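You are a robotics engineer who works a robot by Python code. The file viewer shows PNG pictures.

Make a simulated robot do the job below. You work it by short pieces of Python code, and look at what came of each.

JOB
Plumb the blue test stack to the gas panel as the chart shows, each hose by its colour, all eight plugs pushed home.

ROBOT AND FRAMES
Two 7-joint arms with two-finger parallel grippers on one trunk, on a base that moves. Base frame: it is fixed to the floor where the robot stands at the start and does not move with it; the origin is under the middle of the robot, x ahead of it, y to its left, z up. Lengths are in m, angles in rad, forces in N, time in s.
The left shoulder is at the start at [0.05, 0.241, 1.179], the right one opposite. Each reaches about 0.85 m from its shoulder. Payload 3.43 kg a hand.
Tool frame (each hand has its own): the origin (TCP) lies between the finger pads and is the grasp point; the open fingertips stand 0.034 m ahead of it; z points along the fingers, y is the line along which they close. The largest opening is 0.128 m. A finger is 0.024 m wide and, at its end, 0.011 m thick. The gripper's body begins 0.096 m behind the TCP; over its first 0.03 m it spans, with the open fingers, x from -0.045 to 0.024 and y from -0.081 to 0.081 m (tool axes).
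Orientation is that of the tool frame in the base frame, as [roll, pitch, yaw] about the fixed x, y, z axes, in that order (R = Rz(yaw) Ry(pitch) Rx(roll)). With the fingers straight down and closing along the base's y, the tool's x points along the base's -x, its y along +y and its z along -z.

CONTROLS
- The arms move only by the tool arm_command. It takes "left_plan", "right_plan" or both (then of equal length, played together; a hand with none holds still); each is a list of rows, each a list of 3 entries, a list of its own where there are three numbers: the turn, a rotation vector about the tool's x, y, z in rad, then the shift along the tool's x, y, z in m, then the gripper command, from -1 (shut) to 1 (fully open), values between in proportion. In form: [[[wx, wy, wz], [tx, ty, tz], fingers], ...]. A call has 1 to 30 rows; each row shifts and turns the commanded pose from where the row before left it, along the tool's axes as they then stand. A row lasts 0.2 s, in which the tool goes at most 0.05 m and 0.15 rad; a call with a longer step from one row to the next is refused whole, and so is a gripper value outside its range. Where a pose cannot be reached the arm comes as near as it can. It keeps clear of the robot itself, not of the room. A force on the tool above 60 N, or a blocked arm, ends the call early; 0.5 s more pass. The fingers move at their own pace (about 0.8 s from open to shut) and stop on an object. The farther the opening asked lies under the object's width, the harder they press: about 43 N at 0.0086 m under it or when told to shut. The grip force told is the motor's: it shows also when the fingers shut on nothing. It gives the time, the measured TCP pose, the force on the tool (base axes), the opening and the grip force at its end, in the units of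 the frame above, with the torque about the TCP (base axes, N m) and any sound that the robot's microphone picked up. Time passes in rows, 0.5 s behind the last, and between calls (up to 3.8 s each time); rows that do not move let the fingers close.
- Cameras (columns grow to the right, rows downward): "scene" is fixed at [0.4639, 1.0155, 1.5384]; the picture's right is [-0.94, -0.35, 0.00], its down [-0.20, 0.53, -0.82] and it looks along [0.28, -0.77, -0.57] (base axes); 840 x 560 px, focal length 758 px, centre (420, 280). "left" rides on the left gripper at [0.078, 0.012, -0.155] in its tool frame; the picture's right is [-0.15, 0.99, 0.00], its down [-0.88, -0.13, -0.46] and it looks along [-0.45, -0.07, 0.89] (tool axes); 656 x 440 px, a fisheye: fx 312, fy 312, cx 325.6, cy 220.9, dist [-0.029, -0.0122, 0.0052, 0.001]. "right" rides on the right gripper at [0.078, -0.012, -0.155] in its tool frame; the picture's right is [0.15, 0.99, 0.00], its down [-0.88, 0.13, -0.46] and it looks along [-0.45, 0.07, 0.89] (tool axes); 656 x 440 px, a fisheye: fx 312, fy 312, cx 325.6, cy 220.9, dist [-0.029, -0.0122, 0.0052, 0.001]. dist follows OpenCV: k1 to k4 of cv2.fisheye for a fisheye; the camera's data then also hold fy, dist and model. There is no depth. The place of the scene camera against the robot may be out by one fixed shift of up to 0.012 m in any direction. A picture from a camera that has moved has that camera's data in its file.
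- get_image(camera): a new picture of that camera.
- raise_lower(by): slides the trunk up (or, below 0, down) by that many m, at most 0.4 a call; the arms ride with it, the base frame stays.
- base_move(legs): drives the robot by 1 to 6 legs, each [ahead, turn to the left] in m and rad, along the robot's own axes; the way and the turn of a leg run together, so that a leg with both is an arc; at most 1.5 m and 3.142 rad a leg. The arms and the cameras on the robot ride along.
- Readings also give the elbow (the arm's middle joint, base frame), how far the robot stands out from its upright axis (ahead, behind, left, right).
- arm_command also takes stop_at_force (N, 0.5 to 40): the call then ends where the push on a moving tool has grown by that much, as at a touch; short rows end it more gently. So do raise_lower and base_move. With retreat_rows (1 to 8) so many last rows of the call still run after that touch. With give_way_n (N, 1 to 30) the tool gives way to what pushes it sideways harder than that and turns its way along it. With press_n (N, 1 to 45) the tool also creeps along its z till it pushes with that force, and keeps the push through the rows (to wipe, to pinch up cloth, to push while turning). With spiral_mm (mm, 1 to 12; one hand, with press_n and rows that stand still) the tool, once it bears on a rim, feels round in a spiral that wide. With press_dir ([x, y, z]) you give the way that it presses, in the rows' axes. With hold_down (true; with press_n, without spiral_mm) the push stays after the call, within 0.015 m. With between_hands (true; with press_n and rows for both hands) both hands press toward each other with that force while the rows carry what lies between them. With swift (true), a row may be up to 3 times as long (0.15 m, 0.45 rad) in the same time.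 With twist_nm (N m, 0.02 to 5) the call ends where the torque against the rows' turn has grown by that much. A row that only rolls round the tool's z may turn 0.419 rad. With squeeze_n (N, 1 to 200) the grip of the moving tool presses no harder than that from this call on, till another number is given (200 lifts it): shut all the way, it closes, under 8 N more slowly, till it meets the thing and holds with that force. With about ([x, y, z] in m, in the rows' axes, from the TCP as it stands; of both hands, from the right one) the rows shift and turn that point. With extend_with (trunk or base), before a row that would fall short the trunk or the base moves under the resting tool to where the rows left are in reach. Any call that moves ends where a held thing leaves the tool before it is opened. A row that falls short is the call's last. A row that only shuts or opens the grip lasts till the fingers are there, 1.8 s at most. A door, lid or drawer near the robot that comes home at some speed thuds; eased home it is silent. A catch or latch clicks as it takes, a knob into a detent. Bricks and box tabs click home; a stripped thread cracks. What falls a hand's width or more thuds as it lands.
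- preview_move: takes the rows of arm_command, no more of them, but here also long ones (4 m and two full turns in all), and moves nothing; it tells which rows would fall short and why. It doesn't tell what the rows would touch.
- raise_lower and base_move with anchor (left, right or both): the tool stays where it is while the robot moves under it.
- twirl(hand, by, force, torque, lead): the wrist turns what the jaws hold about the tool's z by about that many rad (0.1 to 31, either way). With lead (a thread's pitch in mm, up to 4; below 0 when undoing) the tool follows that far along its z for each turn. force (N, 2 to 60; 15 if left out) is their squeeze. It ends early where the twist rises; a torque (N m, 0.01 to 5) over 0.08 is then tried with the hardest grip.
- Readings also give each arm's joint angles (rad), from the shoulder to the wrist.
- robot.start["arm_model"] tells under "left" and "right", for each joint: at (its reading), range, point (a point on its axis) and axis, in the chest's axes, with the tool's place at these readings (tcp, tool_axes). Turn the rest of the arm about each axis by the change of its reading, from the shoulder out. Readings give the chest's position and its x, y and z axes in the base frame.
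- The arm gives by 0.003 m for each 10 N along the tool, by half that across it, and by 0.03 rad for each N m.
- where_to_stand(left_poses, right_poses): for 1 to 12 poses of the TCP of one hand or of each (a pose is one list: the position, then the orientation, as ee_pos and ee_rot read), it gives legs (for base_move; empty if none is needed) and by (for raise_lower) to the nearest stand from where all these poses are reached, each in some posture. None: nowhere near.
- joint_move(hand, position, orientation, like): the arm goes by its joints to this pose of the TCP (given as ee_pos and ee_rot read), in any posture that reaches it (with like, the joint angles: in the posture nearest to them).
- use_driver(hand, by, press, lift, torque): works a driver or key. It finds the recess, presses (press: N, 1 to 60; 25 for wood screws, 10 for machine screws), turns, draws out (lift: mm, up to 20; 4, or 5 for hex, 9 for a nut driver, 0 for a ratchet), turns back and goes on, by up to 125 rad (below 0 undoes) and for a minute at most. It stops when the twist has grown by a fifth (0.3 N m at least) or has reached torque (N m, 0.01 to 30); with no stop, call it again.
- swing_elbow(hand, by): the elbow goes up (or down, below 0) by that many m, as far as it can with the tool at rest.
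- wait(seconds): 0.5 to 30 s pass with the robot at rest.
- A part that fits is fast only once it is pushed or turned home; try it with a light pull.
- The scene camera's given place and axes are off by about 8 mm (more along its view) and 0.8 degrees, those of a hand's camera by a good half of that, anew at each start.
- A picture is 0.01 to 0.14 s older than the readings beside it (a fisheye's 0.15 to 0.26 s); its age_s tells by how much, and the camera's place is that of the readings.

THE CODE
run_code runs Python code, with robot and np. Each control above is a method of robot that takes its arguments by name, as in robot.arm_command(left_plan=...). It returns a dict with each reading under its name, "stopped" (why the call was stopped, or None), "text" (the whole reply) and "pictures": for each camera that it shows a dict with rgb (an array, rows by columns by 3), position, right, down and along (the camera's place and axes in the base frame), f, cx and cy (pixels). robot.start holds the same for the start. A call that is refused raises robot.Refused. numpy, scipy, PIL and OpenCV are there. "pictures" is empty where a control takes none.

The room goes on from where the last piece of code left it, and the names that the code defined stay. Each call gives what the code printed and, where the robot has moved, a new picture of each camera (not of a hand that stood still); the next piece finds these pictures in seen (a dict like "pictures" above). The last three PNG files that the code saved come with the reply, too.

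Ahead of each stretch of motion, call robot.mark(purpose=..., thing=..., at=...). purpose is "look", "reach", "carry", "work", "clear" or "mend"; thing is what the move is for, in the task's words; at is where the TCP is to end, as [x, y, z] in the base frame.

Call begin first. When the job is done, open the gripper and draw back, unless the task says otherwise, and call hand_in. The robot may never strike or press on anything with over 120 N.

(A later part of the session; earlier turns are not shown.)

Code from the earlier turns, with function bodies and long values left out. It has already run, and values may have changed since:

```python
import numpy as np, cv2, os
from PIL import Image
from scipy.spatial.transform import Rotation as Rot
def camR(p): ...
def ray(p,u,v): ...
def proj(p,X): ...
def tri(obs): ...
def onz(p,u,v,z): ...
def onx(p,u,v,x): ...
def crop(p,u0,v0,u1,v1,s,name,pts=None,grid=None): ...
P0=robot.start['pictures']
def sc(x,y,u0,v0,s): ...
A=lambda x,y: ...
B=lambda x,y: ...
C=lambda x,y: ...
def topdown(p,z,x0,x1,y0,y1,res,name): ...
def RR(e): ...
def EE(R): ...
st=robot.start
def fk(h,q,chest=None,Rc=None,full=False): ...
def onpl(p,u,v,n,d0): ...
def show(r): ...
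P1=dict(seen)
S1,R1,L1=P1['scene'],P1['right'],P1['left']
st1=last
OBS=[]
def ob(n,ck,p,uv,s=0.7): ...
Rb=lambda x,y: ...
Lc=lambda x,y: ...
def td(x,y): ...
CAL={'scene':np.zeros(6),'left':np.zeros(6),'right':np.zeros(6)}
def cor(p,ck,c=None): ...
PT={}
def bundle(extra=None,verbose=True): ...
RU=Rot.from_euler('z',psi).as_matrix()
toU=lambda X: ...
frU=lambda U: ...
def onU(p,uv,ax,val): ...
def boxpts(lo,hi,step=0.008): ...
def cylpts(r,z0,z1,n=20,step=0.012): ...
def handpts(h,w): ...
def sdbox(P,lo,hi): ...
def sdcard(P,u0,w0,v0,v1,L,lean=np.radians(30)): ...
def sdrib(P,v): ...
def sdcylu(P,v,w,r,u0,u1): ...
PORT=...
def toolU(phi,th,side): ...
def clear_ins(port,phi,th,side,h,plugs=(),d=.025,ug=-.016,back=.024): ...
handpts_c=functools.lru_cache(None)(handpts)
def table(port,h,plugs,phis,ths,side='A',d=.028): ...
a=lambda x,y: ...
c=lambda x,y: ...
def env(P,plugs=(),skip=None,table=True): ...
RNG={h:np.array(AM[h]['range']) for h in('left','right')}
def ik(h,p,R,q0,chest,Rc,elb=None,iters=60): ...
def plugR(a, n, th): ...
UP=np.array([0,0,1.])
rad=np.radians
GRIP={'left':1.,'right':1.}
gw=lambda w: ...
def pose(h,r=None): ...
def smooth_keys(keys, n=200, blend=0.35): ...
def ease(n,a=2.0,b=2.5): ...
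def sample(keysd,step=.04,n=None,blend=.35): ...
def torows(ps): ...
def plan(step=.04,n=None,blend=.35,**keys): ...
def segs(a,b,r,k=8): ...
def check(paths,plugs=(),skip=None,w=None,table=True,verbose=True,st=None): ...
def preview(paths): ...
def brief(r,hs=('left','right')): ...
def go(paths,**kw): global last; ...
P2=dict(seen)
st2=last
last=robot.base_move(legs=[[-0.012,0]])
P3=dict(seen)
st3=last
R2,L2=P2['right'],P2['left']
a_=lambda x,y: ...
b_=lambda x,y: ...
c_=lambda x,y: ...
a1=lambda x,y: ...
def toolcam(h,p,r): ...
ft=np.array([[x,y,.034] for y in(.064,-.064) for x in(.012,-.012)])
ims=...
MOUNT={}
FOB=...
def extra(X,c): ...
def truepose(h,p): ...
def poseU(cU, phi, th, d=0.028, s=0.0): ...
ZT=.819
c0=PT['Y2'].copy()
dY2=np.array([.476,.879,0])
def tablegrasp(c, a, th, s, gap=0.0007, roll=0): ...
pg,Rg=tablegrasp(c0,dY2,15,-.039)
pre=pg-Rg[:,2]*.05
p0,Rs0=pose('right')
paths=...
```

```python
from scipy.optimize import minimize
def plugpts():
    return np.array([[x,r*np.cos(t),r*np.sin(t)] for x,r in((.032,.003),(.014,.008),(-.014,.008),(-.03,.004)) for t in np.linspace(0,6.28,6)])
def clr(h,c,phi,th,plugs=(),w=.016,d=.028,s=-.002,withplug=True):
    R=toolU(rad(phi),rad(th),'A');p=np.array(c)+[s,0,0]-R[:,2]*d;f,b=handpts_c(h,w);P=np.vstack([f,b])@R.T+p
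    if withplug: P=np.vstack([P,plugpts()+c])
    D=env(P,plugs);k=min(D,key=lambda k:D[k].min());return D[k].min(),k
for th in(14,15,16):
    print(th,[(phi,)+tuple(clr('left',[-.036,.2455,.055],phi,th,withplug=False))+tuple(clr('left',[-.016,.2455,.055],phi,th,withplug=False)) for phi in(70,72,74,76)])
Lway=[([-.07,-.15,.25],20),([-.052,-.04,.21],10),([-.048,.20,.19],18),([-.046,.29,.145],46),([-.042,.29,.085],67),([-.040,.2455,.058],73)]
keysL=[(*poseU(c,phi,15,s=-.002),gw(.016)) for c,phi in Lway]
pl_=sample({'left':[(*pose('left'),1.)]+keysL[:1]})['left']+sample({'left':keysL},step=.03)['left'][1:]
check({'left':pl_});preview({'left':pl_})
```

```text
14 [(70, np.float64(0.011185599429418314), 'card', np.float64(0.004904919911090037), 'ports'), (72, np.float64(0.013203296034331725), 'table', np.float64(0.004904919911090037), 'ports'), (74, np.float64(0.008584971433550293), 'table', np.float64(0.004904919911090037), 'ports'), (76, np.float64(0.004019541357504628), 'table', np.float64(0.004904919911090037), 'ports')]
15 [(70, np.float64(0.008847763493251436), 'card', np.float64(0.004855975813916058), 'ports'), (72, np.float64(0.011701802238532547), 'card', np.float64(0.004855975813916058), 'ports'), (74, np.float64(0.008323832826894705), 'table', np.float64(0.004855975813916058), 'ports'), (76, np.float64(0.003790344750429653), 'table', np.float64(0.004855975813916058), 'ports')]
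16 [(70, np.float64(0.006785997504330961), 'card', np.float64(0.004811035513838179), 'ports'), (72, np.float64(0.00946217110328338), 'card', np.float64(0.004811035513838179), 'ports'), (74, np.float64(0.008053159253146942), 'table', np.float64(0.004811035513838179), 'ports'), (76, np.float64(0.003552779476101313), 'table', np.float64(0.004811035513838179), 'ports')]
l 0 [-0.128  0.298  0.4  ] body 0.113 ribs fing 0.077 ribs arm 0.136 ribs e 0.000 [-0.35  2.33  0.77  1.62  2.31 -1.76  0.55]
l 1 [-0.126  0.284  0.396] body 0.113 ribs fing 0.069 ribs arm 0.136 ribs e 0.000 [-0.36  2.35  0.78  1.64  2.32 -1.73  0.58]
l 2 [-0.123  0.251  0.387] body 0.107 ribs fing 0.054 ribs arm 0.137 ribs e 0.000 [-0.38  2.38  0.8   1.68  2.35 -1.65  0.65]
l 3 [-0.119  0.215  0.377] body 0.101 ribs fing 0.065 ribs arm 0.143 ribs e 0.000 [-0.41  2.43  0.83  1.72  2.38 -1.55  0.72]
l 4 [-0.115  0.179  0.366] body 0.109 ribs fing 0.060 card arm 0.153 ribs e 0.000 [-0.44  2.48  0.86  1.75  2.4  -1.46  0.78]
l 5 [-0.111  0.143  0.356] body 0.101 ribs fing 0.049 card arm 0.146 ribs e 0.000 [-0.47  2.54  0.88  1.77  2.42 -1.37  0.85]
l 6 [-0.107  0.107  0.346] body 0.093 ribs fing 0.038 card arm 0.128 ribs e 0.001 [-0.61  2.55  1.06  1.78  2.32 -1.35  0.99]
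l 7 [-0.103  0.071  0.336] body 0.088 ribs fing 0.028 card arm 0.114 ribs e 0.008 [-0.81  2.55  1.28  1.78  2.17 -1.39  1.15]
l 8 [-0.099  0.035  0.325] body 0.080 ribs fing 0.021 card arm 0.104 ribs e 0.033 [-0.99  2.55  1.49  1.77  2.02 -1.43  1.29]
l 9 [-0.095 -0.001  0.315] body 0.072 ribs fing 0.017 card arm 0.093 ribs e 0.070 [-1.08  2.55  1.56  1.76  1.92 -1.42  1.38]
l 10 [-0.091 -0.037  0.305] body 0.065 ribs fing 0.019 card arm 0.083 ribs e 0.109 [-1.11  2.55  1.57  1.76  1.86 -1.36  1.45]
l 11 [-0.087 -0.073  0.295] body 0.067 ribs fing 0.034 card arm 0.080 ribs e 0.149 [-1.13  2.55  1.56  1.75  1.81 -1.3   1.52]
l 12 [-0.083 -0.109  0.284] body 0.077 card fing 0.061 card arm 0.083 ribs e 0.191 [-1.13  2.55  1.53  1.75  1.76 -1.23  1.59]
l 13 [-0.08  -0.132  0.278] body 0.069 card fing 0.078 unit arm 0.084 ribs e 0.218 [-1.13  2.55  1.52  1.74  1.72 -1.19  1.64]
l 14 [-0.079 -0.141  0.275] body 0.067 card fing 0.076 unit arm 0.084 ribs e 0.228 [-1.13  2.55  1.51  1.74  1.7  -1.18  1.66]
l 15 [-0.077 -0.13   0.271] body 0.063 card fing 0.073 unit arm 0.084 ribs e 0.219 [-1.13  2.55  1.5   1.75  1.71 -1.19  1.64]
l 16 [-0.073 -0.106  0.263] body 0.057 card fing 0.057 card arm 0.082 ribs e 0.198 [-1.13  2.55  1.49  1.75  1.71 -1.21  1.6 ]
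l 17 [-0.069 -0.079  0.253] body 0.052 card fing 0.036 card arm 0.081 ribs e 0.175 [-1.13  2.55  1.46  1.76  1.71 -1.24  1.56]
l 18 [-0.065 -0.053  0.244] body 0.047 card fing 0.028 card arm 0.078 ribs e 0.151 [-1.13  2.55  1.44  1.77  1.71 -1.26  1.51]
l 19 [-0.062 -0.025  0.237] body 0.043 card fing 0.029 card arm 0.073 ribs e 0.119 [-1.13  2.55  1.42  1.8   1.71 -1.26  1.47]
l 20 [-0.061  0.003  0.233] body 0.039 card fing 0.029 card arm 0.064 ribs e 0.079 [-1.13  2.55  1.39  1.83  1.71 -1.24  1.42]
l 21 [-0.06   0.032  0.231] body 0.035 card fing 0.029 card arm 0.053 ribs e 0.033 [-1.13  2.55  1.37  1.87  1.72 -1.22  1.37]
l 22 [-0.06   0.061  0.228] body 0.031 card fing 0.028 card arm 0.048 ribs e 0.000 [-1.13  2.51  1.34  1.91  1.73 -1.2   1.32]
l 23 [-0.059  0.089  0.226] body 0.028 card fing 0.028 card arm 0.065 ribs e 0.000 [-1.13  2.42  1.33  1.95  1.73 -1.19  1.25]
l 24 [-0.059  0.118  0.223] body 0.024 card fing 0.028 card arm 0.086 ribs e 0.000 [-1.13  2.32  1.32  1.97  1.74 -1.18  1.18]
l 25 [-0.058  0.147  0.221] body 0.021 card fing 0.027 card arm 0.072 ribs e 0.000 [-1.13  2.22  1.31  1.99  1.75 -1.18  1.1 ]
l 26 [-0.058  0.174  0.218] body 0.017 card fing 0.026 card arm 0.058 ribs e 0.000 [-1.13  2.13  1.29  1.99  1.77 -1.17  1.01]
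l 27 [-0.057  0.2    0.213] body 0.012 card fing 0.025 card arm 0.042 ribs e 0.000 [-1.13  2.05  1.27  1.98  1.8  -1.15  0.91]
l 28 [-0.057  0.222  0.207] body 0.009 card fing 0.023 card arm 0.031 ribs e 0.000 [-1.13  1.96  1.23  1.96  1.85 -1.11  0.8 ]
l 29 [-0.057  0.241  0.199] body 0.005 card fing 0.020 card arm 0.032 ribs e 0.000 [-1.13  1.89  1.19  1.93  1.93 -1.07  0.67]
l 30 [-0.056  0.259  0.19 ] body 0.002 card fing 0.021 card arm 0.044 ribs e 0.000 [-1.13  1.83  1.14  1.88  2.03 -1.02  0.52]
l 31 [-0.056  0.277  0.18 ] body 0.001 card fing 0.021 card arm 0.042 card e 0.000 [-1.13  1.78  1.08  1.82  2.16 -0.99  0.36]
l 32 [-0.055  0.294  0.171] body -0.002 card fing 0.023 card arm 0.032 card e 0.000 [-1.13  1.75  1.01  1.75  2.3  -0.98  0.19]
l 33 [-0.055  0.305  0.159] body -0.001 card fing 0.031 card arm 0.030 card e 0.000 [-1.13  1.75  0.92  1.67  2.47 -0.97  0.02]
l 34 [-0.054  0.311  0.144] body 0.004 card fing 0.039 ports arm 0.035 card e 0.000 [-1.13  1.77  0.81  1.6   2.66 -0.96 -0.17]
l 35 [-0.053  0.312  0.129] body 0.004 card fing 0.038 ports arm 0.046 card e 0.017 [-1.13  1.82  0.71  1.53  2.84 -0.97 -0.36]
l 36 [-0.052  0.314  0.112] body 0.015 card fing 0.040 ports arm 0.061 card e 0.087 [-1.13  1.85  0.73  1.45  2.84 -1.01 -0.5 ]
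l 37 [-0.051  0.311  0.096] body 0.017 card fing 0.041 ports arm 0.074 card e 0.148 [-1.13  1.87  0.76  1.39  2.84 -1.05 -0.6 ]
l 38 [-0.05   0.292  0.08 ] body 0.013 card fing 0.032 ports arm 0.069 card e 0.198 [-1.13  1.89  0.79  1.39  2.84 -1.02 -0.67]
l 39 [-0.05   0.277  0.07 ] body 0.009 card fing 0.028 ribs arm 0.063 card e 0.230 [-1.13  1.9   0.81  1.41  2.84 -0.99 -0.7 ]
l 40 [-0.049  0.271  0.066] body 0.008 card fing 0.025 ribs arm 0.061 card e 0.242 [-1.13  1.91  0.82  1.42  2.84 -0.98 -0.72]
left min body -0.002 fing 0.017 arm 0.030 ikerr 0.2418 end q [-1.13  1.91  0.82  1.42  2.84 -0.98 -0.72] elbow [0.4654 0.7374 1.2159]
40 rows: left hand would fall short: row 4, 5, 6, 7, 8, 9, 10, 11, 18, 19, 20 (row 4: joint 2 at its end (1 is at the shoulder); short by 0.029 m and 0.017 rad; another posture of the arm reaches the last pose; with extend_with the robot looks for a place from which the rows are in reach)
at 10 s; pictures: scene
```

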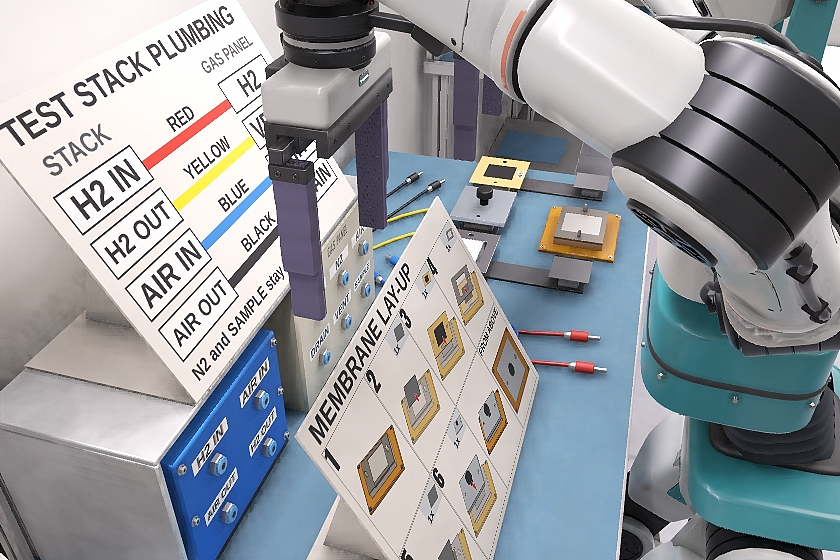

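```python
Z0={h:fk(h,np.zeros(7),full=True) for h in('left','right')}
for h in Z0: print(h,Z0[h][0],Z0[h][1].round(2).tolist());print(np.hstack([Z0[h][2],Z0[h][3]]))
def dec3(R,a,b):
    # R = Rot(a,t1) Rot(b,t2) Rot(c,t3), both solutions
    pass
def rotm(a,t): return Rot.from_rotvec(np.array(a)*t).as_matrix()
def sub1(ax,p,q):
    p=p-ax*(ax@p);q=q-ax*(ax@q);return np.arctan2(ax@np.cross(p,q),p@q)
def dec3(R,a,b,c):
    t=R@c;al=a@t;be=b@c;g2=1-al*al-be*be;out=[]
    if g2<0: g2=0
    for sg in(1,-1):
        m=al*a+be*b+sg*np.sqrt(g2)*np.cross(a,b);t2=sub1(b,c,m);t1=sub1(a,m,t)
        Rr=(rotm(a,t1)@rotm(b,t2)).T@R;out.append((t1,t2,sub1(c,b,Rr@b)))
    return out
def ikall(h,p,R,sw,chest,Rc):
    # sw: elbow angle about shoulder-wrist line, 0 = lowest, + = outward
    _,Rt0,pts,ax=Z0[h];ax=np.round(ax);p=Rc.T@(p-chest);R=Rc.T@R;W=p-R[:,2]*.236;Sh=pts[1];D=W-Sh;L=np.linalg.norm(D);l1,l2=.311,.302
    if L>l1+l2-1e-4: return []
    e=D/L;a=(l1*l1-l2*l2+L*L)/(2*L);r=np.sqrt(l1*l1-a*a);dn=-UP+e*e[2];dn/=np.linalg.norm(dn);ou=np.cross(e,dn)*(1 if h=='left' else -1)
    E=Sh+a*e+r*(np.cos(sw)*dn+np.sin(sw)*ou);u=(E-Sh)/l1;f=(W-E)/l2;q4=np.arccos(np.clip(u@f,-1,1));n=np.cross(u,f);n/=np.linalg.norm(n)
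    u0=np.round((pts[3]-Sh)/l1);Rs=np.stack([u,n,np.cross(u,n)],1)@np.stack([u0,ax[3],np.cross(u0,ax[3])],1).T
    Rw=(Rs@rotm(ax[3],q4)).T@R@np.round(Rt0).T;out=[]
    for i,s in enumerate(dec3(Rs,ax[0],ax[1],ax[2])):
        for j,w in enumerate(dec3(Rw,ax[4],ax[5],ax[6])):
            q=np.r_[s,q4,w];m=np.minimum(q-RNG[h][:,0],RNG[h][:,1]-q).min();out.append((q,m,Rc@E+chest,Rc@W+chest))
    return out
chest=np.array(last['chest position']);Rc=np.array(last['chest axes']).T
def postures(h,p,R,name='',chest_=None):
    ch=chest if chest_ is None else chest_
    print('--',name)
    for sw in range(0,181,20):
        o=ikall(h,p,R,rad(sw),ch,Rc)
        if not o: print('far');return
        E,W=o[0][2:];Da=env(toU(np.vstack([segs(E,W,0,12)[0],segs(ch+Rc@Z0[h][2][1],E,0)[0]])));c=min(v.min() for v in Da.values())-.055
        print(sw,'el',E.round(2),'clr %.3f'%c,' | '.join(str(q.round(2)) for q,m,_,_ in o if m>0))
for c,phi in [([-.07,-.15,.25],20),([-.04,.25,.13],0),([-.04,.33,.13],40),([-.04,.341,.055],40),([-.03,.2455,.055],72)]:
    postures('left',*poseU(c,phi,15),str((c,phi)))
```

```text
left [ 0.05    0.2411 -0.846 ] [[-1.0, 0.0, 0.0], [0.0, 1.0, 0.0], [-0.0, 0.0, -1.0]]
[[ 0.05    0.1767  0.      0.     -1.      0.    ]
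 [ 0.05    0.2411  0.      1.      0.     -0.    ]
 [ 0.0499  0.241  -0.0931  0.     -0.0001  1.    ]
 [ 0.07    0.241  -0.31    0.     -1.     -0.0001]
 [ 0.05    0.2411 -0.406   0.0001 -0.      1.    ]
 [ 0.05    0.241  -0.61   -0.0001 -1.     -0.    ]
 [ 0.0501  0.2411 -0.665  -0.0001 -0.      1.    ]]
right [ 0.05   -0.2411 -0.846 ] [[-1.0, -0.0, 0.0], [-0.0, 1.0, -0.0], [-0.0, -0.0, -1.0]]
[[ 0.05   -0.1768  0.      0.     -1.      0.    ]
 [ 0.05   -0.2412  0.     -1.      0.     -0.0001]
 [ 0.05   -0.2412 -0.093   0.     -0.     -1.    ]
 [ 0.07   -0.2412 -0.31    0.     -1.      0.    ]
 [ 0.0499 -0.2412 -0.4061  0.0001 -0.     -1.    ]
 [ 0.0499 -0.2411 -0.61    0.0001 -1.      0.0001]
 [ 0.0499 -0.2412 -0.665   0.     -0.0002 -1.    ]]
-- ([-0.07, -0.15, 0.25], 20)
0 el [0.6  0.27 1.05] clr 0.052 
20 el [0.63 0.33 1.06] clr 0.021 
40 el [0.66 0.38 1.1 ] clr 0.010 [ 1.3  -0.24 -0.76  1.42  0.84 -1.94  1.29] | [ 1.3  -0.24 -0.76  1.42 -2.3   1.94 -1.86]
60 el [0.68 0.43 1.15] clr 0.026 [ 1.47 -0.1  -1.    1.42  1.14 -1.75  1.42] | [ 1.47 -0.1  -1.    1.42 -2.    1.75 -1.73]
80 el [0.68 0.46 1.21] clr 0.062 [ 1.68 -0.   -1.26  1.42  1.41 -1.52  1.48] | [ 1.68 -0.   -1.26  1.42 -1.73  1.52 -1.66]
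100 el [0.66 0.47 1.28] clr 0.082 [ 1.9   0.04 -1.53  1.42  1.67 -1.29  1.49] | [ 1.9   0.04 -1.53  1.42 -1.47  1.29 -1.65]
120 el [0.63 0.46 1.34] clr 0.101 [ 2.12  0.01 -1.8   1.42  1.96 -1.07  1.43] | [ 2.12  0.01 -1.8   1.42 -1.19  1.07 -1.71]
140 el [0.59 0.44 1.39] clr 0.116 [ 2.33 -0.07 -2.06  1.42  2.3  -0.87  1.28] | [ 2.33 -0.07 -2.06  1.42 -0.84  0.87 -1.86]
160 el [0.55 0.39 1.43] clr 0.123 [ 2.51 -0.19 -2.31  1.42  2.75 -0.74  1.02] | [ 2.51 -0.19 -2.31  1.42 -0.4   0.74 -2.12]
180 el [0.51 0.34 1.44] clr 0.123 [ 2.67 -0.36 -2.54  1.42  0.13  0.71 -2.47]
-- ([-0.04, 0.25, 0.13], 0)
0 el [0.58 0.47 0.95] clr -0.001 
20 el [0.56 0.55 0.96] clr 0.004 
40 el [0.55 0.63 1.01] clr 0.013 
60 el [0.54 0.68 1.07] clr 0.017 [ 1.04  0.81 -0.77  1.85  1.1  -1.85  0.76] | [ 1.04  0.81 -0.77  1.85 -2.04  1.85 -2.38]
80 el [0.53 0.71 1.15] clr 0.023 [ 1.41  0.96 -1.27  1.85  1.32 -1.58  0.86] | [ 1.41  0.96 -1.27  1.85 -1.82  1.58 -2.28]
100 el [0.53 0.71 1.23] clr 0.027 [ 1.88  0.96 -1.88  1.85  1.52 -1.3   0.9 ] | [ 1.88  0.96 -1.88  1.85 -1.62  1.3  -2.24]
120 el [0.52 0.68 1.31] clr 0.030 [ 2.25  0.81 -2.39  1.85  1.74 -1.02  0.89] | [ 2.25  0.81 -2.39  1.85 -1.4   1.02 -2.26] | [-0.89  2.33  0.76  1.85  1.74 -1.02  0.89] | [-0.89  2.33  0.76  1.85 -1.4   1.02 -2.26]
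140 el [0.53 0.62 1.38] clr 0.034 [-0.7   2.56  0.41  1.85  2.01 -0.75  0.78] | [-0.7   2.56  0.41  1.85 -1.13  0.75 -2.36]
160 el [0.53 0.55 1.42] clr 0.039 
180 el [0.54 0.47 1.44] clr 0.044 
-- ([-0.04, 0.33, 0.13], 40)
0 el [0.54 0.58 0.96] clr 0.006 
20 el [0.49 0.64 0.97] clr 0.031 [ 0.57  0.64  0.28  1.46  1.25 -1.98  0.18] | [ 0.57  0.64  0.28  1.46 -1.89  1.98 -2.96]
40 el [0.46 0.69 1.  ] clr 0.045 [ 0.52  0.87  0.05  1.46  1.52 -1.75  0.23] | [ 0.52  0.87  0.05  1.46 -1.62  1.75 -2.92]
60 el [0.43 0.72 1.06] clr 0.052 [ 0.56  1.1  -0.25  1.46  1.78 -1.51  0.21] | [ 0.56  1.1  -0.25  1.46 -1.36  1.51 -2.93]
80 el [0.42 0.75 1.13] clr 0.055 [ 0.88  1.3  -0.82  1.46  2.05 -1.29  0.13]
100 el [0.42 0.75 1.2 ] clr 0.055 [ 1.82  1.34 -2.    1.46  2.37 -1.1  -0.02]
120 el [0.44 0.73 1.26] clr 0.055 [-0.81  1.97  0.39  1.46  2.74 -0.97 -0.25] | [-0.81  1.97  0.39  1.46 -0.4   0.97  2.89]
140 el [0.47 0.7  1.32] clr 0.055 [-0.71  2.2   0.04  1.46  0.02  0.92  2.6 ]
160 el [0.52 0.66 1.35] clr 0.055 [-0.73  2.43 -0.2   1.46 -2.7  -0.98 -0.82] | [-0.73  2.43 -0.2   1.46  0.45  0.98  2.32]
180 el [0.56 0.6  1.37] clr 0.055 
-- ([-0.04, 0.341, 0.055], 40)
0 el [0.51 0.57 0.93] clr -0.008 
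20 el [0.47 0.62 0.95] clr 0.020 [ 0.45  0.58  0.32  1.37  1.16 -1.88 -0.01]
40 el [0.44 0.67 0.98] clr 0.040 [ 0.39  0.8   0.09  1.37  1.44 -1.67  0.05]
60 el [0.42 0.71 1.03] clr 0.047 [ 0.41  1.01 -0.2   1.37  1.71 -1.45  0.05]
80 el [0.42 0.74 1.09] clr 0.049 [ 0.62  1.21 -0.66  1.37  1.99 -1.23 -0.01]
100 el [0.43 0.75 1.16] clr 0.049 [ 1.27  1.31 -1.56  1.37  2.32 -1.04 -0.15] | [ 1.27  1.31 -1.56  1.37 -0.82  1.04  2.99]
120 el [0.46 0.74 1.22] clr 0.049 [ 1.93  1.21 -2.47  1.37  2.71 -0.91 -0.37] | [ 1.93  1.21 -2.47  1.37 -0.43  0.91  2.77]
140 el [0.49 0.72 1.27] clr 0.047 [-1.    2.12  0.21  1.37  0.01  0.86  2.49]
160 el [0.54 0.68 1.3 ] clr 0.043 [-0.98  2.34 -0.08  1.37 -2.68 -0.92 -0.93] | [-0.98  2.34 -0.08  1.37  0.46  0.92  2.21]
180 el [0.58 0.63 1.31] clr 0.034 [-1.03  2.55 -0.32  1.37 -2.29 -1.05 -1.14] | [-1.03  2.55 -0.32  1.37  0.85  1.05  2.  ]
-- ([-0.03, 0.2455, 0.055], 72)
0 el [0.49 0.54 0.91] clr -0.045 [ 0.46  0.3   0.55  1.16  1.3  -1.92 -0.05]
20 el [0.46 0.59 0.92] clr -0.019 [ 0.37  0.48  0.28  1.16  1.59 -1.73 -0.02]
40 el [0.44 0.64 0.95] clr 0.006 [ 0.34  0.66  0.01  1.16  1.88 -1.54 -0.06]
60 el [0.43 0.68 0.99] clr 0.022 [ 0.38  0.85 -0.32  1.16  2.18 -1.37 -0.14] | [ 0.38  0.85 -0.32  1.16 -0.96  1.37  3.  ]
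80 el [0.44 0.71 1.04] clr 0.031 [ 0.54  1.01 -0.74  1.16  2.51 -1.23 -0.28] | [ 0.54  1.01 -0.74  1.16 -0.63  1.23  2.86]
100 el [0.46 0.73 1.09] clr 0.035 [ 0.87  1.11 -1.32  1.16 -0.27  1.14  2.67]
120 el [0.49 0.73 1.14] clr 0.035 [ 1.29  1.09 -1.99  1.16  0.11  1.13  2.46]
140 el [0.53 0.71 1.18] clr 0.029 [ 1.57  0.97 -2.53  1.16 -2.66 -1.19 -0.89] | [ 1.57  0.97 -2.53  1.16  0.48  1.19  2.25]
160 el [0.57 0.68 1.21] clr 0.017 
180 el [0.61 0.64 1.21] clr -0.002
at 10 s; pictures: none, as the robot has not moved
```

```python
q0=np.array(last['left_joint angles']);pL,RL=pose('left')
def jpath(h,q0,q1,n=15):
    return [fk(h,q0+(q1-q0)*t,chest,Rc,True) for t in np.linspace(0,1,n)]
def jscore(q1):
    P=jpath('left',q0,q1,13);ps=np.array([p[0] for p in P]);a,b=ps[0],ps[-1];t=np.clip((ps-a)@(b-a)/((b-a)@(b-a)),0,1)
    dev=np.linalg.norm(ps-(a+np.outer(t,b-a)),axis=1).max();sink=min(a[2],b[2])-ps[:,2].min();return dev,sink,P
res=[]
for x in(.55,.62,.70):
  for y in(.2,.3,.4,.5,.6):
    for z in(1.16,1.22,1.3):
      for th in(15,40):
        R=RU@toolU(rad(15),rad(th),'A');p=np.array([x,y,z])
        for sw in range(40,141,20):
            for q,m,E,W in ikall('left',p,R,rad(sw),chest,Rc):
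                if m>.08 and q[1]<1.5 and q[5]<0:
                    dev,sink,P=jscore(q);res.append((dev,sink,x,y,z,th,sw,q))
res.sort(key=lambda r:r[0]+2*max(r[1],0))
for r in res[:25]: print(np.round(r[:7],3),r[7].round(2))
```

```text
[ 0.006  0.     0.62   0.6    1.16  40.    40.   ] [-0.38  1.26  1.4   2.24  1.82 -1.8   0.61]
[ 0.013  0.     0.7    0.6    1.16  40.    60.   ] [-0.42  1.46  1.15  2.1   1.71 -1.52  0.61]
[ 0.012  0.001  0.62   0.6    1.22  40.    40.   ] [-0.6   1.45  1.7   2.1   1.92 -1.83  0.67]
[ 0.031  0.     0.55   0.6    1.16  40.    40.   ] [-1.01  1.05  2.09  2.3   2.08 -1.75  0.49]
[ 0.054  0.003  0.7    0.6    1.16  40.    40.   ] [ 0.52  1.22  0.4   2.1   1.54 -1.83  0.62]
[ 0.08   0.002  0.7    0.6    1.22  40.    40.   ] [ 1.08  1.31 -0.05  1.97  1.64 -1.88  0.67]
[  0.091   0.      0.55    0.3     1.16   15.    120.   ] [ 2.54  0.73 -1.48  2.3   2.32 -1.37  1.7 ]
[  0.091   0.      0.62    0.2     1.16   15.    140.   ] [ 2.66  0.31 -1.81  1.99  2.33 -1.09  1.57]
[  0.093   0.      0.55    0.2     1.22   15.    140.   ] [ 2.69  0.35 -1.51  1.95  2.42 -1.33  1.72]
[  0.094   0.      0.55    0.2     1.16   15.    120.   ] [ 2.33  0.28 -1.29  2.12  2.1  -1.42  2.01]
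[  0.095   0.      0.55    0.3     1.16   15.    100.   ] [ 2.16  0.63 -1.08  2.3   2.17 -1.62  1.9 ]
[  0.095   0.      0.55    0.2     1.16   40.    140.   ] [ 2.54  0.09 -1.25  2.26  1.87 -1.52  2.41]
[  0.099   0.      0.62    0.3     1.16   40.    140.   ] [ 2.77  0.61 -1.73  2.43  1.9  -1.18  1.94]
[  0.1    0.     0.55   0.3    1.22  15.   120.  ] [ 2.61  0.7  -1.44  2.12  2.42 -1.51  1.62]
[  0.1    0.     0.55   0.3    1.22  40.   140.  ] [ 2.54  0.56 -1.08  2.33  2.11 -1.67  2.08]
[  0.1    0.     0.55   0.2    1.16  15.   140.  ] [ 2.64  0.33 -1.57  2.12  2.32 -1.17  1.82]
[  0.102   0.      0.62    0.3     1.16   15.    120.   ] [ 2.59  0.69 -1.77  2.16  2.25 -1.26  1.46]
[  0.098   0.003   0.62    0.2     1.22   15.    140.   ] [ 2.72  0.32 -1.76  1.83  2.44 -1.25  1.47]
[  0.103   0.      0.62    0.3     1.22   40.    140.   ] [ 2.83  0.65 -1.67  2.27  2.06 -1.29  1.75]
[  0.104   0.      0.62    0.2     1.16   40.    140.   ] [ 2.57  0.2  -1.53  2.2   1.77 -1.31  2.19]
[  0.105   0.      0.7     0.2     1.16   15.    140.   ] [ 2.61  0.24 -1.99  1.78  2.37 -1.05  1.32]
[  0.102   0.002   0.55    0.2     1.22   40.    140.   ] [ 2.56  0.16 -1.16  2.12  1.96 -1.63  2.23]
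[  0.1     0.003   0.55    0.3     1.22   15.    100.   ] [ 2.25  0.61 -1.04  2.12  2.27 -1.73  1.84]
[  0.099   0.004   0.55    0.2     1.22   15.    120.   ] [ 2.4   0.29 -1.22  1.95  2.21 -1.55  1.92]
[  0.102   0.003   0.7     0.3     1.16   15.    140.   ] [ 2.81  0.46 -2.27  1.94  2.49 -1.01  1.03]
at 10 s; pictures: none, as the robot has not moved
```

```python
def postures(h,p,R,name='',sws=range(20,141,20)):
    print('--',name)
    for sw in sws:
        o=ikall(h,p,R,rad(sw),chest,Rc)
        if not o: print('far');return
        E,W=o[0][2:];Da=env(toU(np.vstack([segs(E,W,0,12)[0],segs(chest+Rc@Z0[h][2][1],E,0)[0]])));c=min(v.min() for v in Da.values())-.055
        print(sw,'el',E.round(2),'clr %.3f'%c,' | '.join(str(q.round(2)) for q,m,_,_ in o if m>0 and q[1]<1.57))
postures('right',*poseU([-.07,-.15,.25],-65,15,s=-.039),'handover')
postures('right',*poseU([-.03,0,.055],-45,22),'VENT')
postures('right',*poseU([-.03,.08,.055],-51,15),'DRAIN')
postures('right',*tablegrasp(PT['blk2'],[-.34,-.94,0],15,-.039),'K2 tube')
postures('right',*tablegrasp(PT['Y1'],[.55,.834,0],22,0),'Y1')
robot.mark(purpose='reach',thing='yellow hose',at=pre.tolist())
r=go(paths)
```

```text
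-- handover
20 el [ 0.53 -0.18  0.94] clr 0.030 [ 0.48  0.49  0.15  2.    1.61 -1.68  0.86] | [ 0.48  0.49  0.15  2.   -1.53  1.68 -2.28]
40 el [ 0.5  -0.25  0.98] clr 0.083 [ 0.46  0.78 -0.04  2.    1.8  -1.39  0.82] | [ 0.46  0.78 -0.04  2.   -1.35  1.39 -2.32]
60 el [ 0.48 -0.3   1.05] clr 0.154 [ 0.54  1.06 -0.3   2.    2.01 -1.11  0.72] | [ 0.54  1.06 -0.3   2.   -1.13  1.11 -2.42]
80 el [ 0.47 -0.33  1.13] clr 0.232 [ 0.97  1.31 -0.9   2.    2.31 -0.86  0.52] | [ 0.97  1.31 -0.9   2.   -0.84  0.86 -2.62]
100 el [ 0.47 -0.33  1.22] clr 0.237 [ 2.14  1.31 -2.23  2.    2.74 -0.68  0.17] | [ 2.14  1.31 -2.23  2.   -0.4   0.68 -2.97]
120 el [ 0.48 -0.3   1.31] clr 0.237 
140 el [ 0.5  -0.25  1.38] clr 0.237 
-- VENT
20 el [ 0.52 -0.08  0.9 ] clr -0.001 [ 0.43  0.17 -0.46  1.78  0.77 -1.31  0.75] | [ 0.43  0.17 -0.46  1.78 -2.37  1.31 -2.39]
40 el [ 0.56 -0.15  0.94] clr 0.025 [ 0.59  0.39 -0.73  1.78  0.92 -1.11  0.95] | [ 0.59  0.39 -0.73  1.78 -2.23  1.11 -2.19]
60 el [ 0.59 -0.19  1.  ] clr 0.085 [ 0.82  0.56 -1.06  1.78  1.03 -0.88  1.13] | [ 0.82  0.56 -1.06  1.78 -2.11  0.88 -2.01]
80 el [ 0.62 -0.21  1.07] clr 0.090 [ 1.13  0.64 -1.46  1.78  1.11 -0.64  1.33] | [ 1.13  0.64 -1.46  1.78 -2.04  0.64 -1.82]
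100 el [ 0.65 -0.2   1.15] clr 0.090 [ 1.45  0.61 -1.88  1.78  1.1  -0.39  1.58] | [ 1.45  0.61 -1.88  1.78 -2.04  0.39 -1.57]
120 el [ 0.67 -0.17  1.22] clr 0.090 [ 1.73  0.49 -2.25  1.78  0.71 -0.16  2.21] | [ 1.73  0.49 -2.25  1.78 -2.43  0.16 -0.94]
140 el [ 0.67 -0.11  1.28] clr 0.090 [ 1.92  0.29 -2.55  1.78 -0.84 -0.19 -2.3 ] | [ 1.92  0.29 -2.55  1.78  2.31  0.19  0.84]
-- DRAIN
20 el [ 0.55 -0.05  0.91] clr -0.001 [ 0.54  0.06 -0.57  1.57  0.88 -1.22  0.76] | [ 0.54  0.06 -0.57  1.57 -2.26  1.22 -2.38]
40 el [ 0.59 -0.1   0.95] clr 0.034 [ 0.7   0.25 -0.84  1.57  1.05 -1.01  0.92] | [ 0.7   0.25 -0.84  1.57 -2.09  1.01 -2.23]
60 el [ 0.62 -0.14  1.  ] clr 0.050 [ 0.91  0.38 -1.16  1.57  1.21 -0.79  1.05] | [ 0.91  0.38 -1.16  1.57 -1.93  0.79 -2.09]
80 el [ 0.66 -0.16  1.07] clr 0.050 [ 1.17  0.44 -1.52  1.57  1.37 -0.55  1.16] | [ 1.17  0.44 -1.52  1.57 -1.77  0.55 -1.98]
100 el [ 0.68 -0.15  1.14] clr 0.050 [ 1.43  0.41 -1.88  1.57  1.55 -0.3   1.23] | [ 1.43  0.41 -1.88  1.57 -1.59  0.3  -1.91]
120 el [ 0.69 -0.11  1.21] clr 0.050 [ 1.66  0.3  -2.21  1.57  2.26 -0.05  0.77] | [ 1.66  0.3  -2.21  1.57 -0.89  0.05 -2.38]
140 el [ 0.69 -0.06  1.26] clr 0.050 [ 1.84  0.12 -2.5   1.57 -1.64 -0.21 -1.39] | [ 1.84  0.12 -2.5   1.57  1.5   0.21  1.76]
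-- K2 tube
20 el [ 0.65 -0.13  1.03] clr 0.106 [ 1.05  0.35 -0.19  0.69  0.09 -1.79  1.76]
40 el [ 0.65 -0.16  1.05] clr 0.118 [ 1.1   0.46 -0.54  0.69  0.44 -1.76  1.88] | [ 1.1   0.46 -0.54  0.69 -2.7   1.76 -1.26]
60 el [ 0.64 -0.19  1.08] clr 0.135 [ 1.18  0.55 -0.91  0.69  0.78 -1.69  1.98] | [ 1.18  0.55 -0.91  0.69 -2.36  1.69 -1.16]
80 el [ 0.65 -0.2   1.11] clr 0.143 [ 1.31  0.6  -1.31  0.69  1.12 -1.59  2.05] | [ 1.31  0.6  -1.31  0.69 -2.02  1.59 -1.09]
100 el [ 0.65 -0.2   1.15] clr 0.143 [ 1.45  0.61 -1.72  0.69  1.44 -1.48  2.08] | [ 1.45  0.61 -1.72  0.69 -1.7   1.48 -1.06]
120 el [ 0.66 -0.19  1.18] clr 0.143 [ 1.58  0.57 -2.12  0.69  1.77 -1.36  2.08] | [ 1.58  0.57 -2.12  0.69 -1.37  1.36 -1.06]
140 el [ 0.67 -0.17  1.21] clr 0.143 [ 1.68  0.49 -2.5   0.69  2.11 -1.25  2.03] | [ 1.68  0.49 -2.5   0.69 -1.03  1.25 -1.11]
-- Y1
20 el [ 0.68 -0.07  1.07] clr 0.099 [ 1.21  0.14 -0.31  0.39  0.66 -1.36 -0.99] | [ 1.21  0.14 -0.31  0.39 -2.48  1.36  2.15]
40 el [ 0.68 -0.09  1.08] clr 0.099 [ 1.24  0.2  -0.66  0.39  0.99 -1.31 -0.94] | [ 1.24  0.2  -0.66  0.39 -2.15  1.31  2.2 ]
60 el [ 0.68 -0.1   1.1 ] clr 0.099 [ 1.29  0.25 -1.02  0.39  1.33 -1.25 -0.91] | [ 1.29  0.25 -1.02  0.39 -1.81  1.25  2.23]
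80 el [ 0.69 -0.11  1.12] clr 0.099 [ 1.36  0.27 -1.38  0.39  1.67 -1.18 -0.91] | [ 1.36  0.27 -1.38  0.39 -1.47  1.18  2.24]
100 el [ 0.69 -0.11  1.14] clr 0.099 [ 1.43  0.27 -1.74  0.39  2.02 -1.12 -0.93] | [ 1.43  0.27 -1.74  0.39 -1.12  1.12  2.22]
120 el [ 0.69 -0.1   1.16] clr 0.099 [ 1.49  0.25 -2.1   0.39  2.38 -1.06 -0.97] | [ 1.49  0.25 -2.1   0.39 -0.76  1.06  2.17]
140 el [ 0.7  -0.09  1.17] clr 0.099 [ 1.54  0.21 -2.45  0.39  2.76 -1.03 -1.04] | [ 1.54  0.21 -2.45  0.39 -0.38  1.03  2.1 ]
stopped: None t 13.2
right [0.9651 0.0158 0.902 ] U [ 0.0931 -0.2373  0.083 ] F [-0.4, 0.5, 0.1] M [-0.01, 0.03, 0.01] w 0.0348 g 0.1 q [1.499, 0.571, -1.621, 1.058, 1.707, -1.243, -0.571] el [0.6706, -0.1714, 1.1592]
  > right joints allow a turn about the tool's z of: [3.665, -2.443]
  > stops so far: 1
right err [ 0.0023  0.0007 -0.0019] [0.003 0.005 0.003]
at 13 s; pictures: scene, right
```

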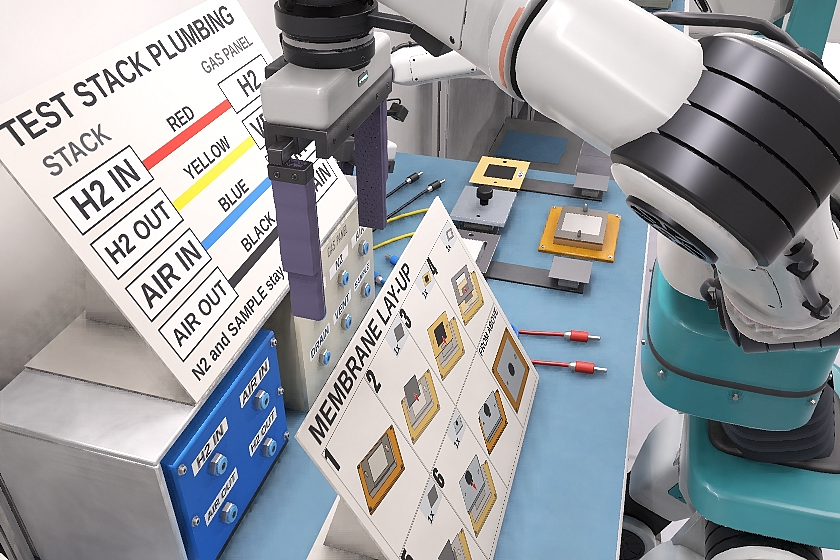

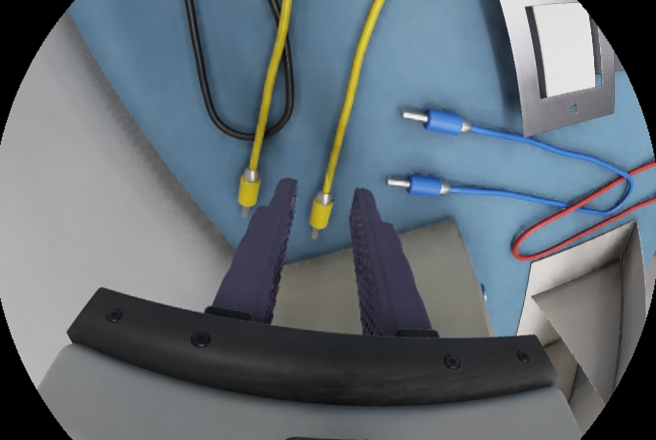

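```python
P4=dict(seen);R4=P4['right'];R4c=cor(R4,'right')
print(truepose('right',R4)[0],pose('right')[0],pre)
model=[frU(q) for q in [(-.269,.065,0),(-.088,.065,0),(-.149,.065,.212),(-.079,-.02,0),(-.269,-.02,0),(-.119,-.02,.265),(.012,-.142,0),(.012,-.133,0),(.26,-.142,0)]]
crop(R4,430,190,656,440,5,'b.png',proj(R4c,model))
crop(R4,220,90,490,260,5.2,'a.png',proj(R4c,[PT['Y1'],PT['Y2'],PT['B1']]))
```

```text
[0.965  0.0165 0.9031] [0.9651 0.0158 0.902 ] [0.9628 0.0151 0.9039]
at 13 s; pictures: b.png, a.png
```

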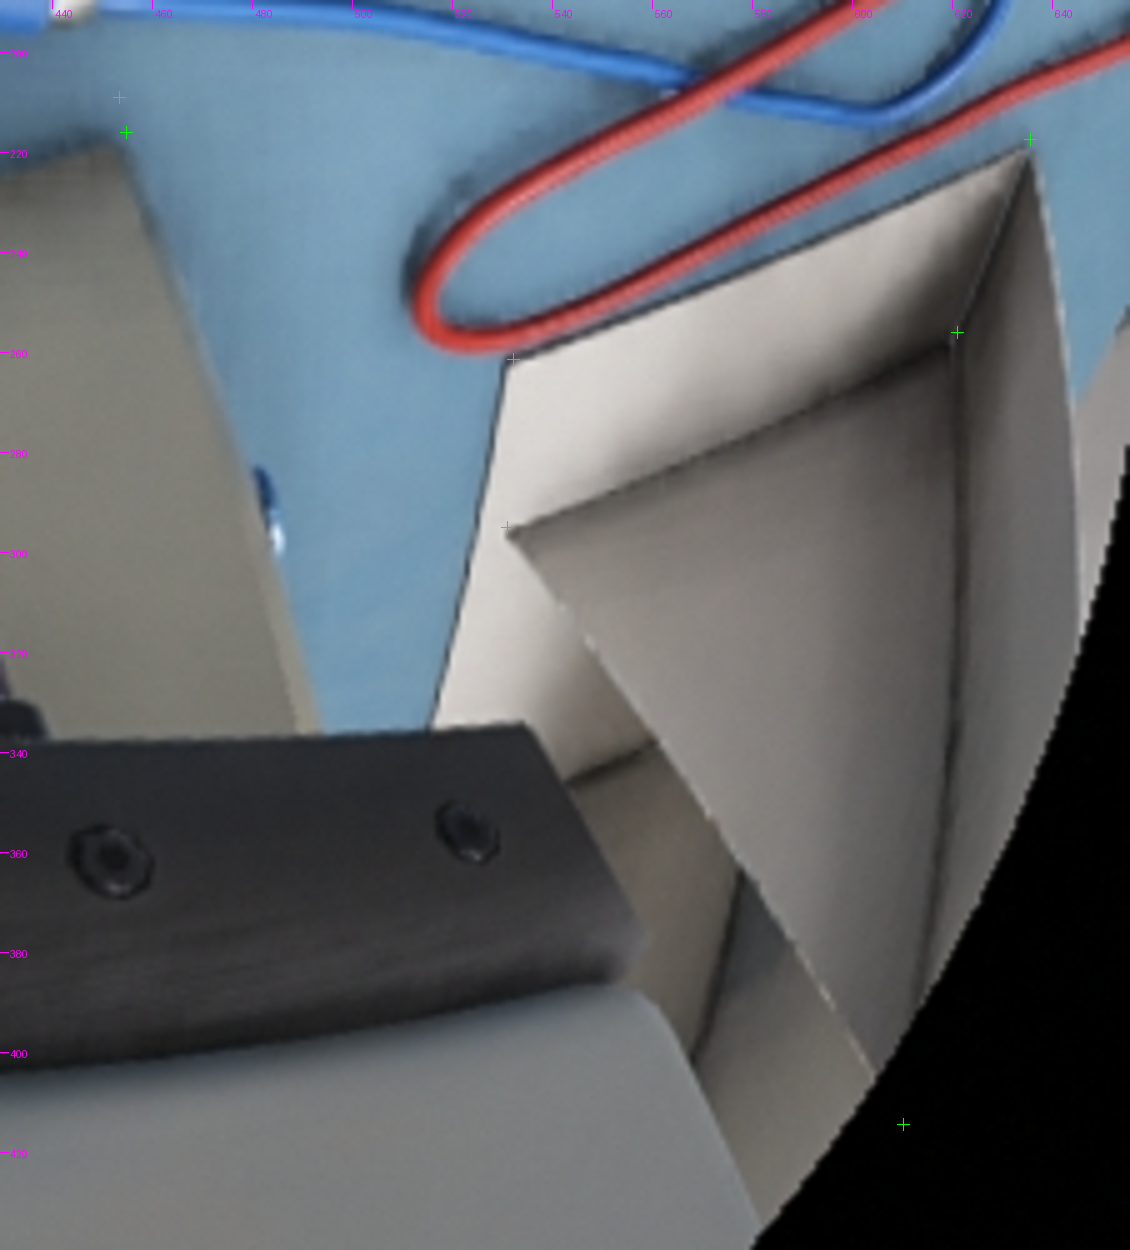

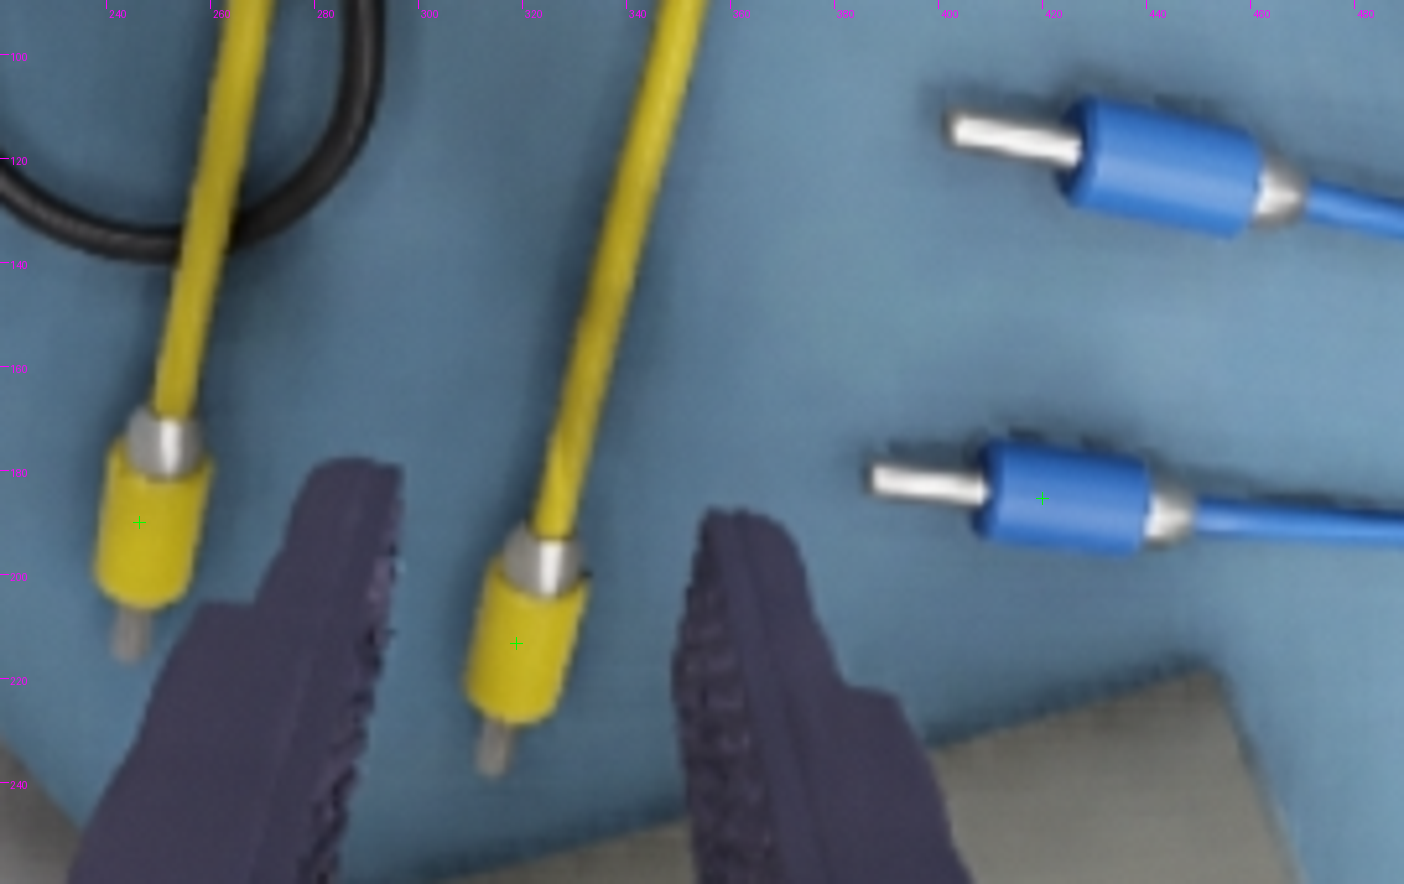

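```python
a_=lambda x,y:sc(x,y,220,90,5.2)
for n,q in dict(Y1=a_(152,526),Y2=a_(526,641),B1=a_(1063,497),B2=a_(1163,167),cBR=sc(1029,146,430,190,5),foot=sc(506,364,430,190,5)).items(): ob(n,'right',R4,q)
ob('B2','right',R1,a1(923,334));ob('foot','right',R1,Rb(610,122))
bundle(extra,False);print(CAL)
for n in list(PORT)+['cTL','cTR','cBR','foot','pTR','Y1','Y2','blk1','blk2','red1','red2','B1','B2']: print(n,PT[n],toU(PT[n]),[round(float(np.linalg.norm(proj(cor(o[2],o[1]),PT[n])-[o[3],o[4]])),1) for o in OBS if o[0]==n])
R4c=cor(R4,'right');zc=PT['Y2'][2]
tp=[onz(R4c,*a_(*q),z) for q,z in(((493,768),zc),((526,641),zc),((553,535),zc),((580,400),zc-.002),((615,260),zc-.003))]
for t in tp: print(t,Rg.T@(t-pg))
```

```text
{'scene': array([-0.0088, -0.0045,  0.017 , -0.0051,  0.0044,  0.0028]), 'left': array([-0.0008,  0.0029, -0.0043,  0.0002,  0.012 , -0.0058]), 'right': array([ 0.001 , -0.0025,  0.0094,  0.0018, -0.0005,  0.0007])}
AIR [0.8631 0.1684 0.948 ] [ 0.0006 -0.0788  0.129 ] [0.4, 0.2, 0.3]
N2 [0.8581 0.2483 0.948 ] [0.0005 0.0013 0.129 ] [0.4, 0.2, 0.5]
H2 [0.8529 0.328  0.9487] [0.0001 0.0811 0.1297] [0.3, 0.3, 0.6, 0.3]
SAMPLE [0.8624 0.1687 0.875 ] [-0.0001 -0.0784  0.056 ] [0.6, 0.7, 0.1]
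VENT [0.8578 0.2484 0.8739] [0.0002 0.0014 0.0549] [0.5, 0.2, 0.4]
DRAIN [0.8528 0.3279 0.8746] [0.     0.081  0.0556] [0.3, 0.9, 0.3]
AIRIN [0.8422 0.4931 0.9493] [-0.0005  0.2466  0.1303] [0.4, 0.7, 0.1, 1.0]
H2IN [0.8365 0.5884 0.9503] [-0.0004  0.3421  0.1313] [0.3, 0.7, 0.3, 0.8]
H2OUT [0.8426 0.4936 0.8744] [-0.      0.2471  0.0554] [0.4, 0.9, 0.3, 0.7]
AIROUT [0.836  0.5889 0.8763] [-0.0008  0.3426  0.0573] [0.1, 0.6, 0.1, 0.3]
cTL [0.7173 0.6369 1.0829] [-0.1164  0.3977  0.2639] [0.0, 0.0]
cTR [0.7415 0.2202 1.0821] [-0.1176 -0.0197  0.2631] [1.8, 0.3, 1.1, 0.7]
cBR [0.59   0.2123 0.8213] [-0.2694 -0.0184  0.0023] [0.4, 0.5, 0.4, 0.6]
foot [0.7819 0.2237 0.8193] [-0.0771 -0.0186  0.0003] [0.0, 0.0]
pTR [0.8767 0.1154 1.024 ] [ 0.011  -0.1325  0.205 ] [0.8, 1.2]
Y1 [1.0366 0.0265 0.8264] [ 0.1651 -0.231   0.0074] [0.2, 0.2, 0.2]
Y2 [0.99   0.0679 0.826 ] [ 0.1211 -0.1869  0.007 ] [0.1, 0.2, 0.1]
blk1 [ 0.9594 -0.2794  0.8263] [ 0.0694 -0.5316  0.0073] [0.1, 0.1, 0.2]
blk2 [ 0.9072 -0.2635  0.8261] [ 0.0183 -0.5126  0.0071] [0.6, 0.4, 0.0]
red1 [0.5542 0.1076 0.8263] [-0.3114 -0.1207  0.0073] [0.4, 0.2, 1.7, 0.2]
red2 [0.5347 0.1748 0.8261] [-0.3268 -0.0524  0.0071] [0.3, 0.1, 2.7, 0.2]
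B1 [0.9025 0.0663 0.8266] [ 0.0337 -0.1831  0.0076] [0.7, 0.6, 0.4]
B2 [0.8785 0.0153 0.8272] [ 0.0067 -0.2325  0.0082] [0.0, 0.0]
[1.0056 0.0928 0.826 ] [-0.0655 -0.0006  0.0482]
[0.9899 0.0677 0.826 ] [-0.0371  0.0012  0.0406]
[0.9785 0.0493 0.826 ] [-0.0161  0.0024  0.035 ]
[0.967 0.029 0.824] [0.0069 0.0029 0.0309]
[0.9549 0.0096 0.823 ] [0.0292 0.0043 0.0259]
at 13 s; pictures: none, as the robot has not moved
```

```python
def pose(h,r=None):
    if r is None and h in TRUE and TRUE[h][0]==last.get('time_s'): return TRUE[h][1].copy(),TRUE[h][2].copy()
    r=last if r is None else r
    return np.array(r[h+'_ee_pos'],float),RR(r[h+'_ee_rot'])
TRUE={}
def sync(h,p=None):
    if p is None: p=robot.get_image(camera=h)['pictures'][h]
    TRUE[h]=(last.get('time_s'),*truepose(h,p));return p
sync('right',R4)
def touch(h,dvec,n,F=3,**kw):
    global last
    p,R=pose(h);rows=[[[0,0,0],(R.T@np.array(dvec)/n).tolist(),GRIP[h]]]*n
    last=robot.arm_command(**{h+'_plan':rows},stop_at_force=F,**kw);brief(last,[h]);return last
def lowpt(h,w=None):
    p,R=pose(h);w=last[h+'_gripper_width'] if w is None else w
    return min((p+R@[x,y,.034])[2] for x in(.012,-.012) for y in(w/2+.008,-w/2-.008))
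pg2=pg+Rg[:,1]*.0027
robot.mark(purpose='reach',thing='yellow hose',at=pg2.tolist())
r=go(plan(step=.02,right=[(pg2+UP*.004,Rg,gw(.026))]))
print(r['pictures'].keys())
r=touch('right',[0,0,-.010],8,2.5)
print(lowpt('right'))
```

```text
stopped: None t 14.5
right [0.965  0.0285 0.8593] U [ 0.0938 -0.2246  0.0403] F [0.1, -0.9, -0.3] M [-0.03, -0.02, -0.03] w 0.0267 g 0.0 q [1.445, 0.532, -1.662, 1.031, 1.691, -1.154, -0.564] el [0.6742, -0.1629, 1.1419]
  > right joints allow a turn about the tool's z of: [3.665, -2.443]
  > stops so far: 1
right err [-0.0016  0.0008 -0.0003] [-0.003 -0.008 -0.   ]
dict_keys([])
stopped: stopped in row 6 (right hand): the force on the tool changed by as much as was asked; the commanded pose now lies on the row's line, as far along as the tool got t 16.2
right [0.9647 0.0278 0.8561] U [ 0.0934 -0.2253  0.0371] F [-0.3, 0.2, 0.9] M [-0.01, 0.03, 0.01] w 0.0267 g 0.1 q [1.436, 0.531, -1.658, 1.025, 1.689, -1.15, -0.571] el [0.6736, -0.1634, 1.1417]
  > right joints allow a turn about the tool's z of: [3.665, -2.443]
  > stops so far: 1
  > stopped in row 6 (right hand): the force on the tool changed by as much as was asked; the commanded pose now lies on the row's line, as far along as the tool got
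0.8200196647977196
at 16 s; pictures: scene, right
```

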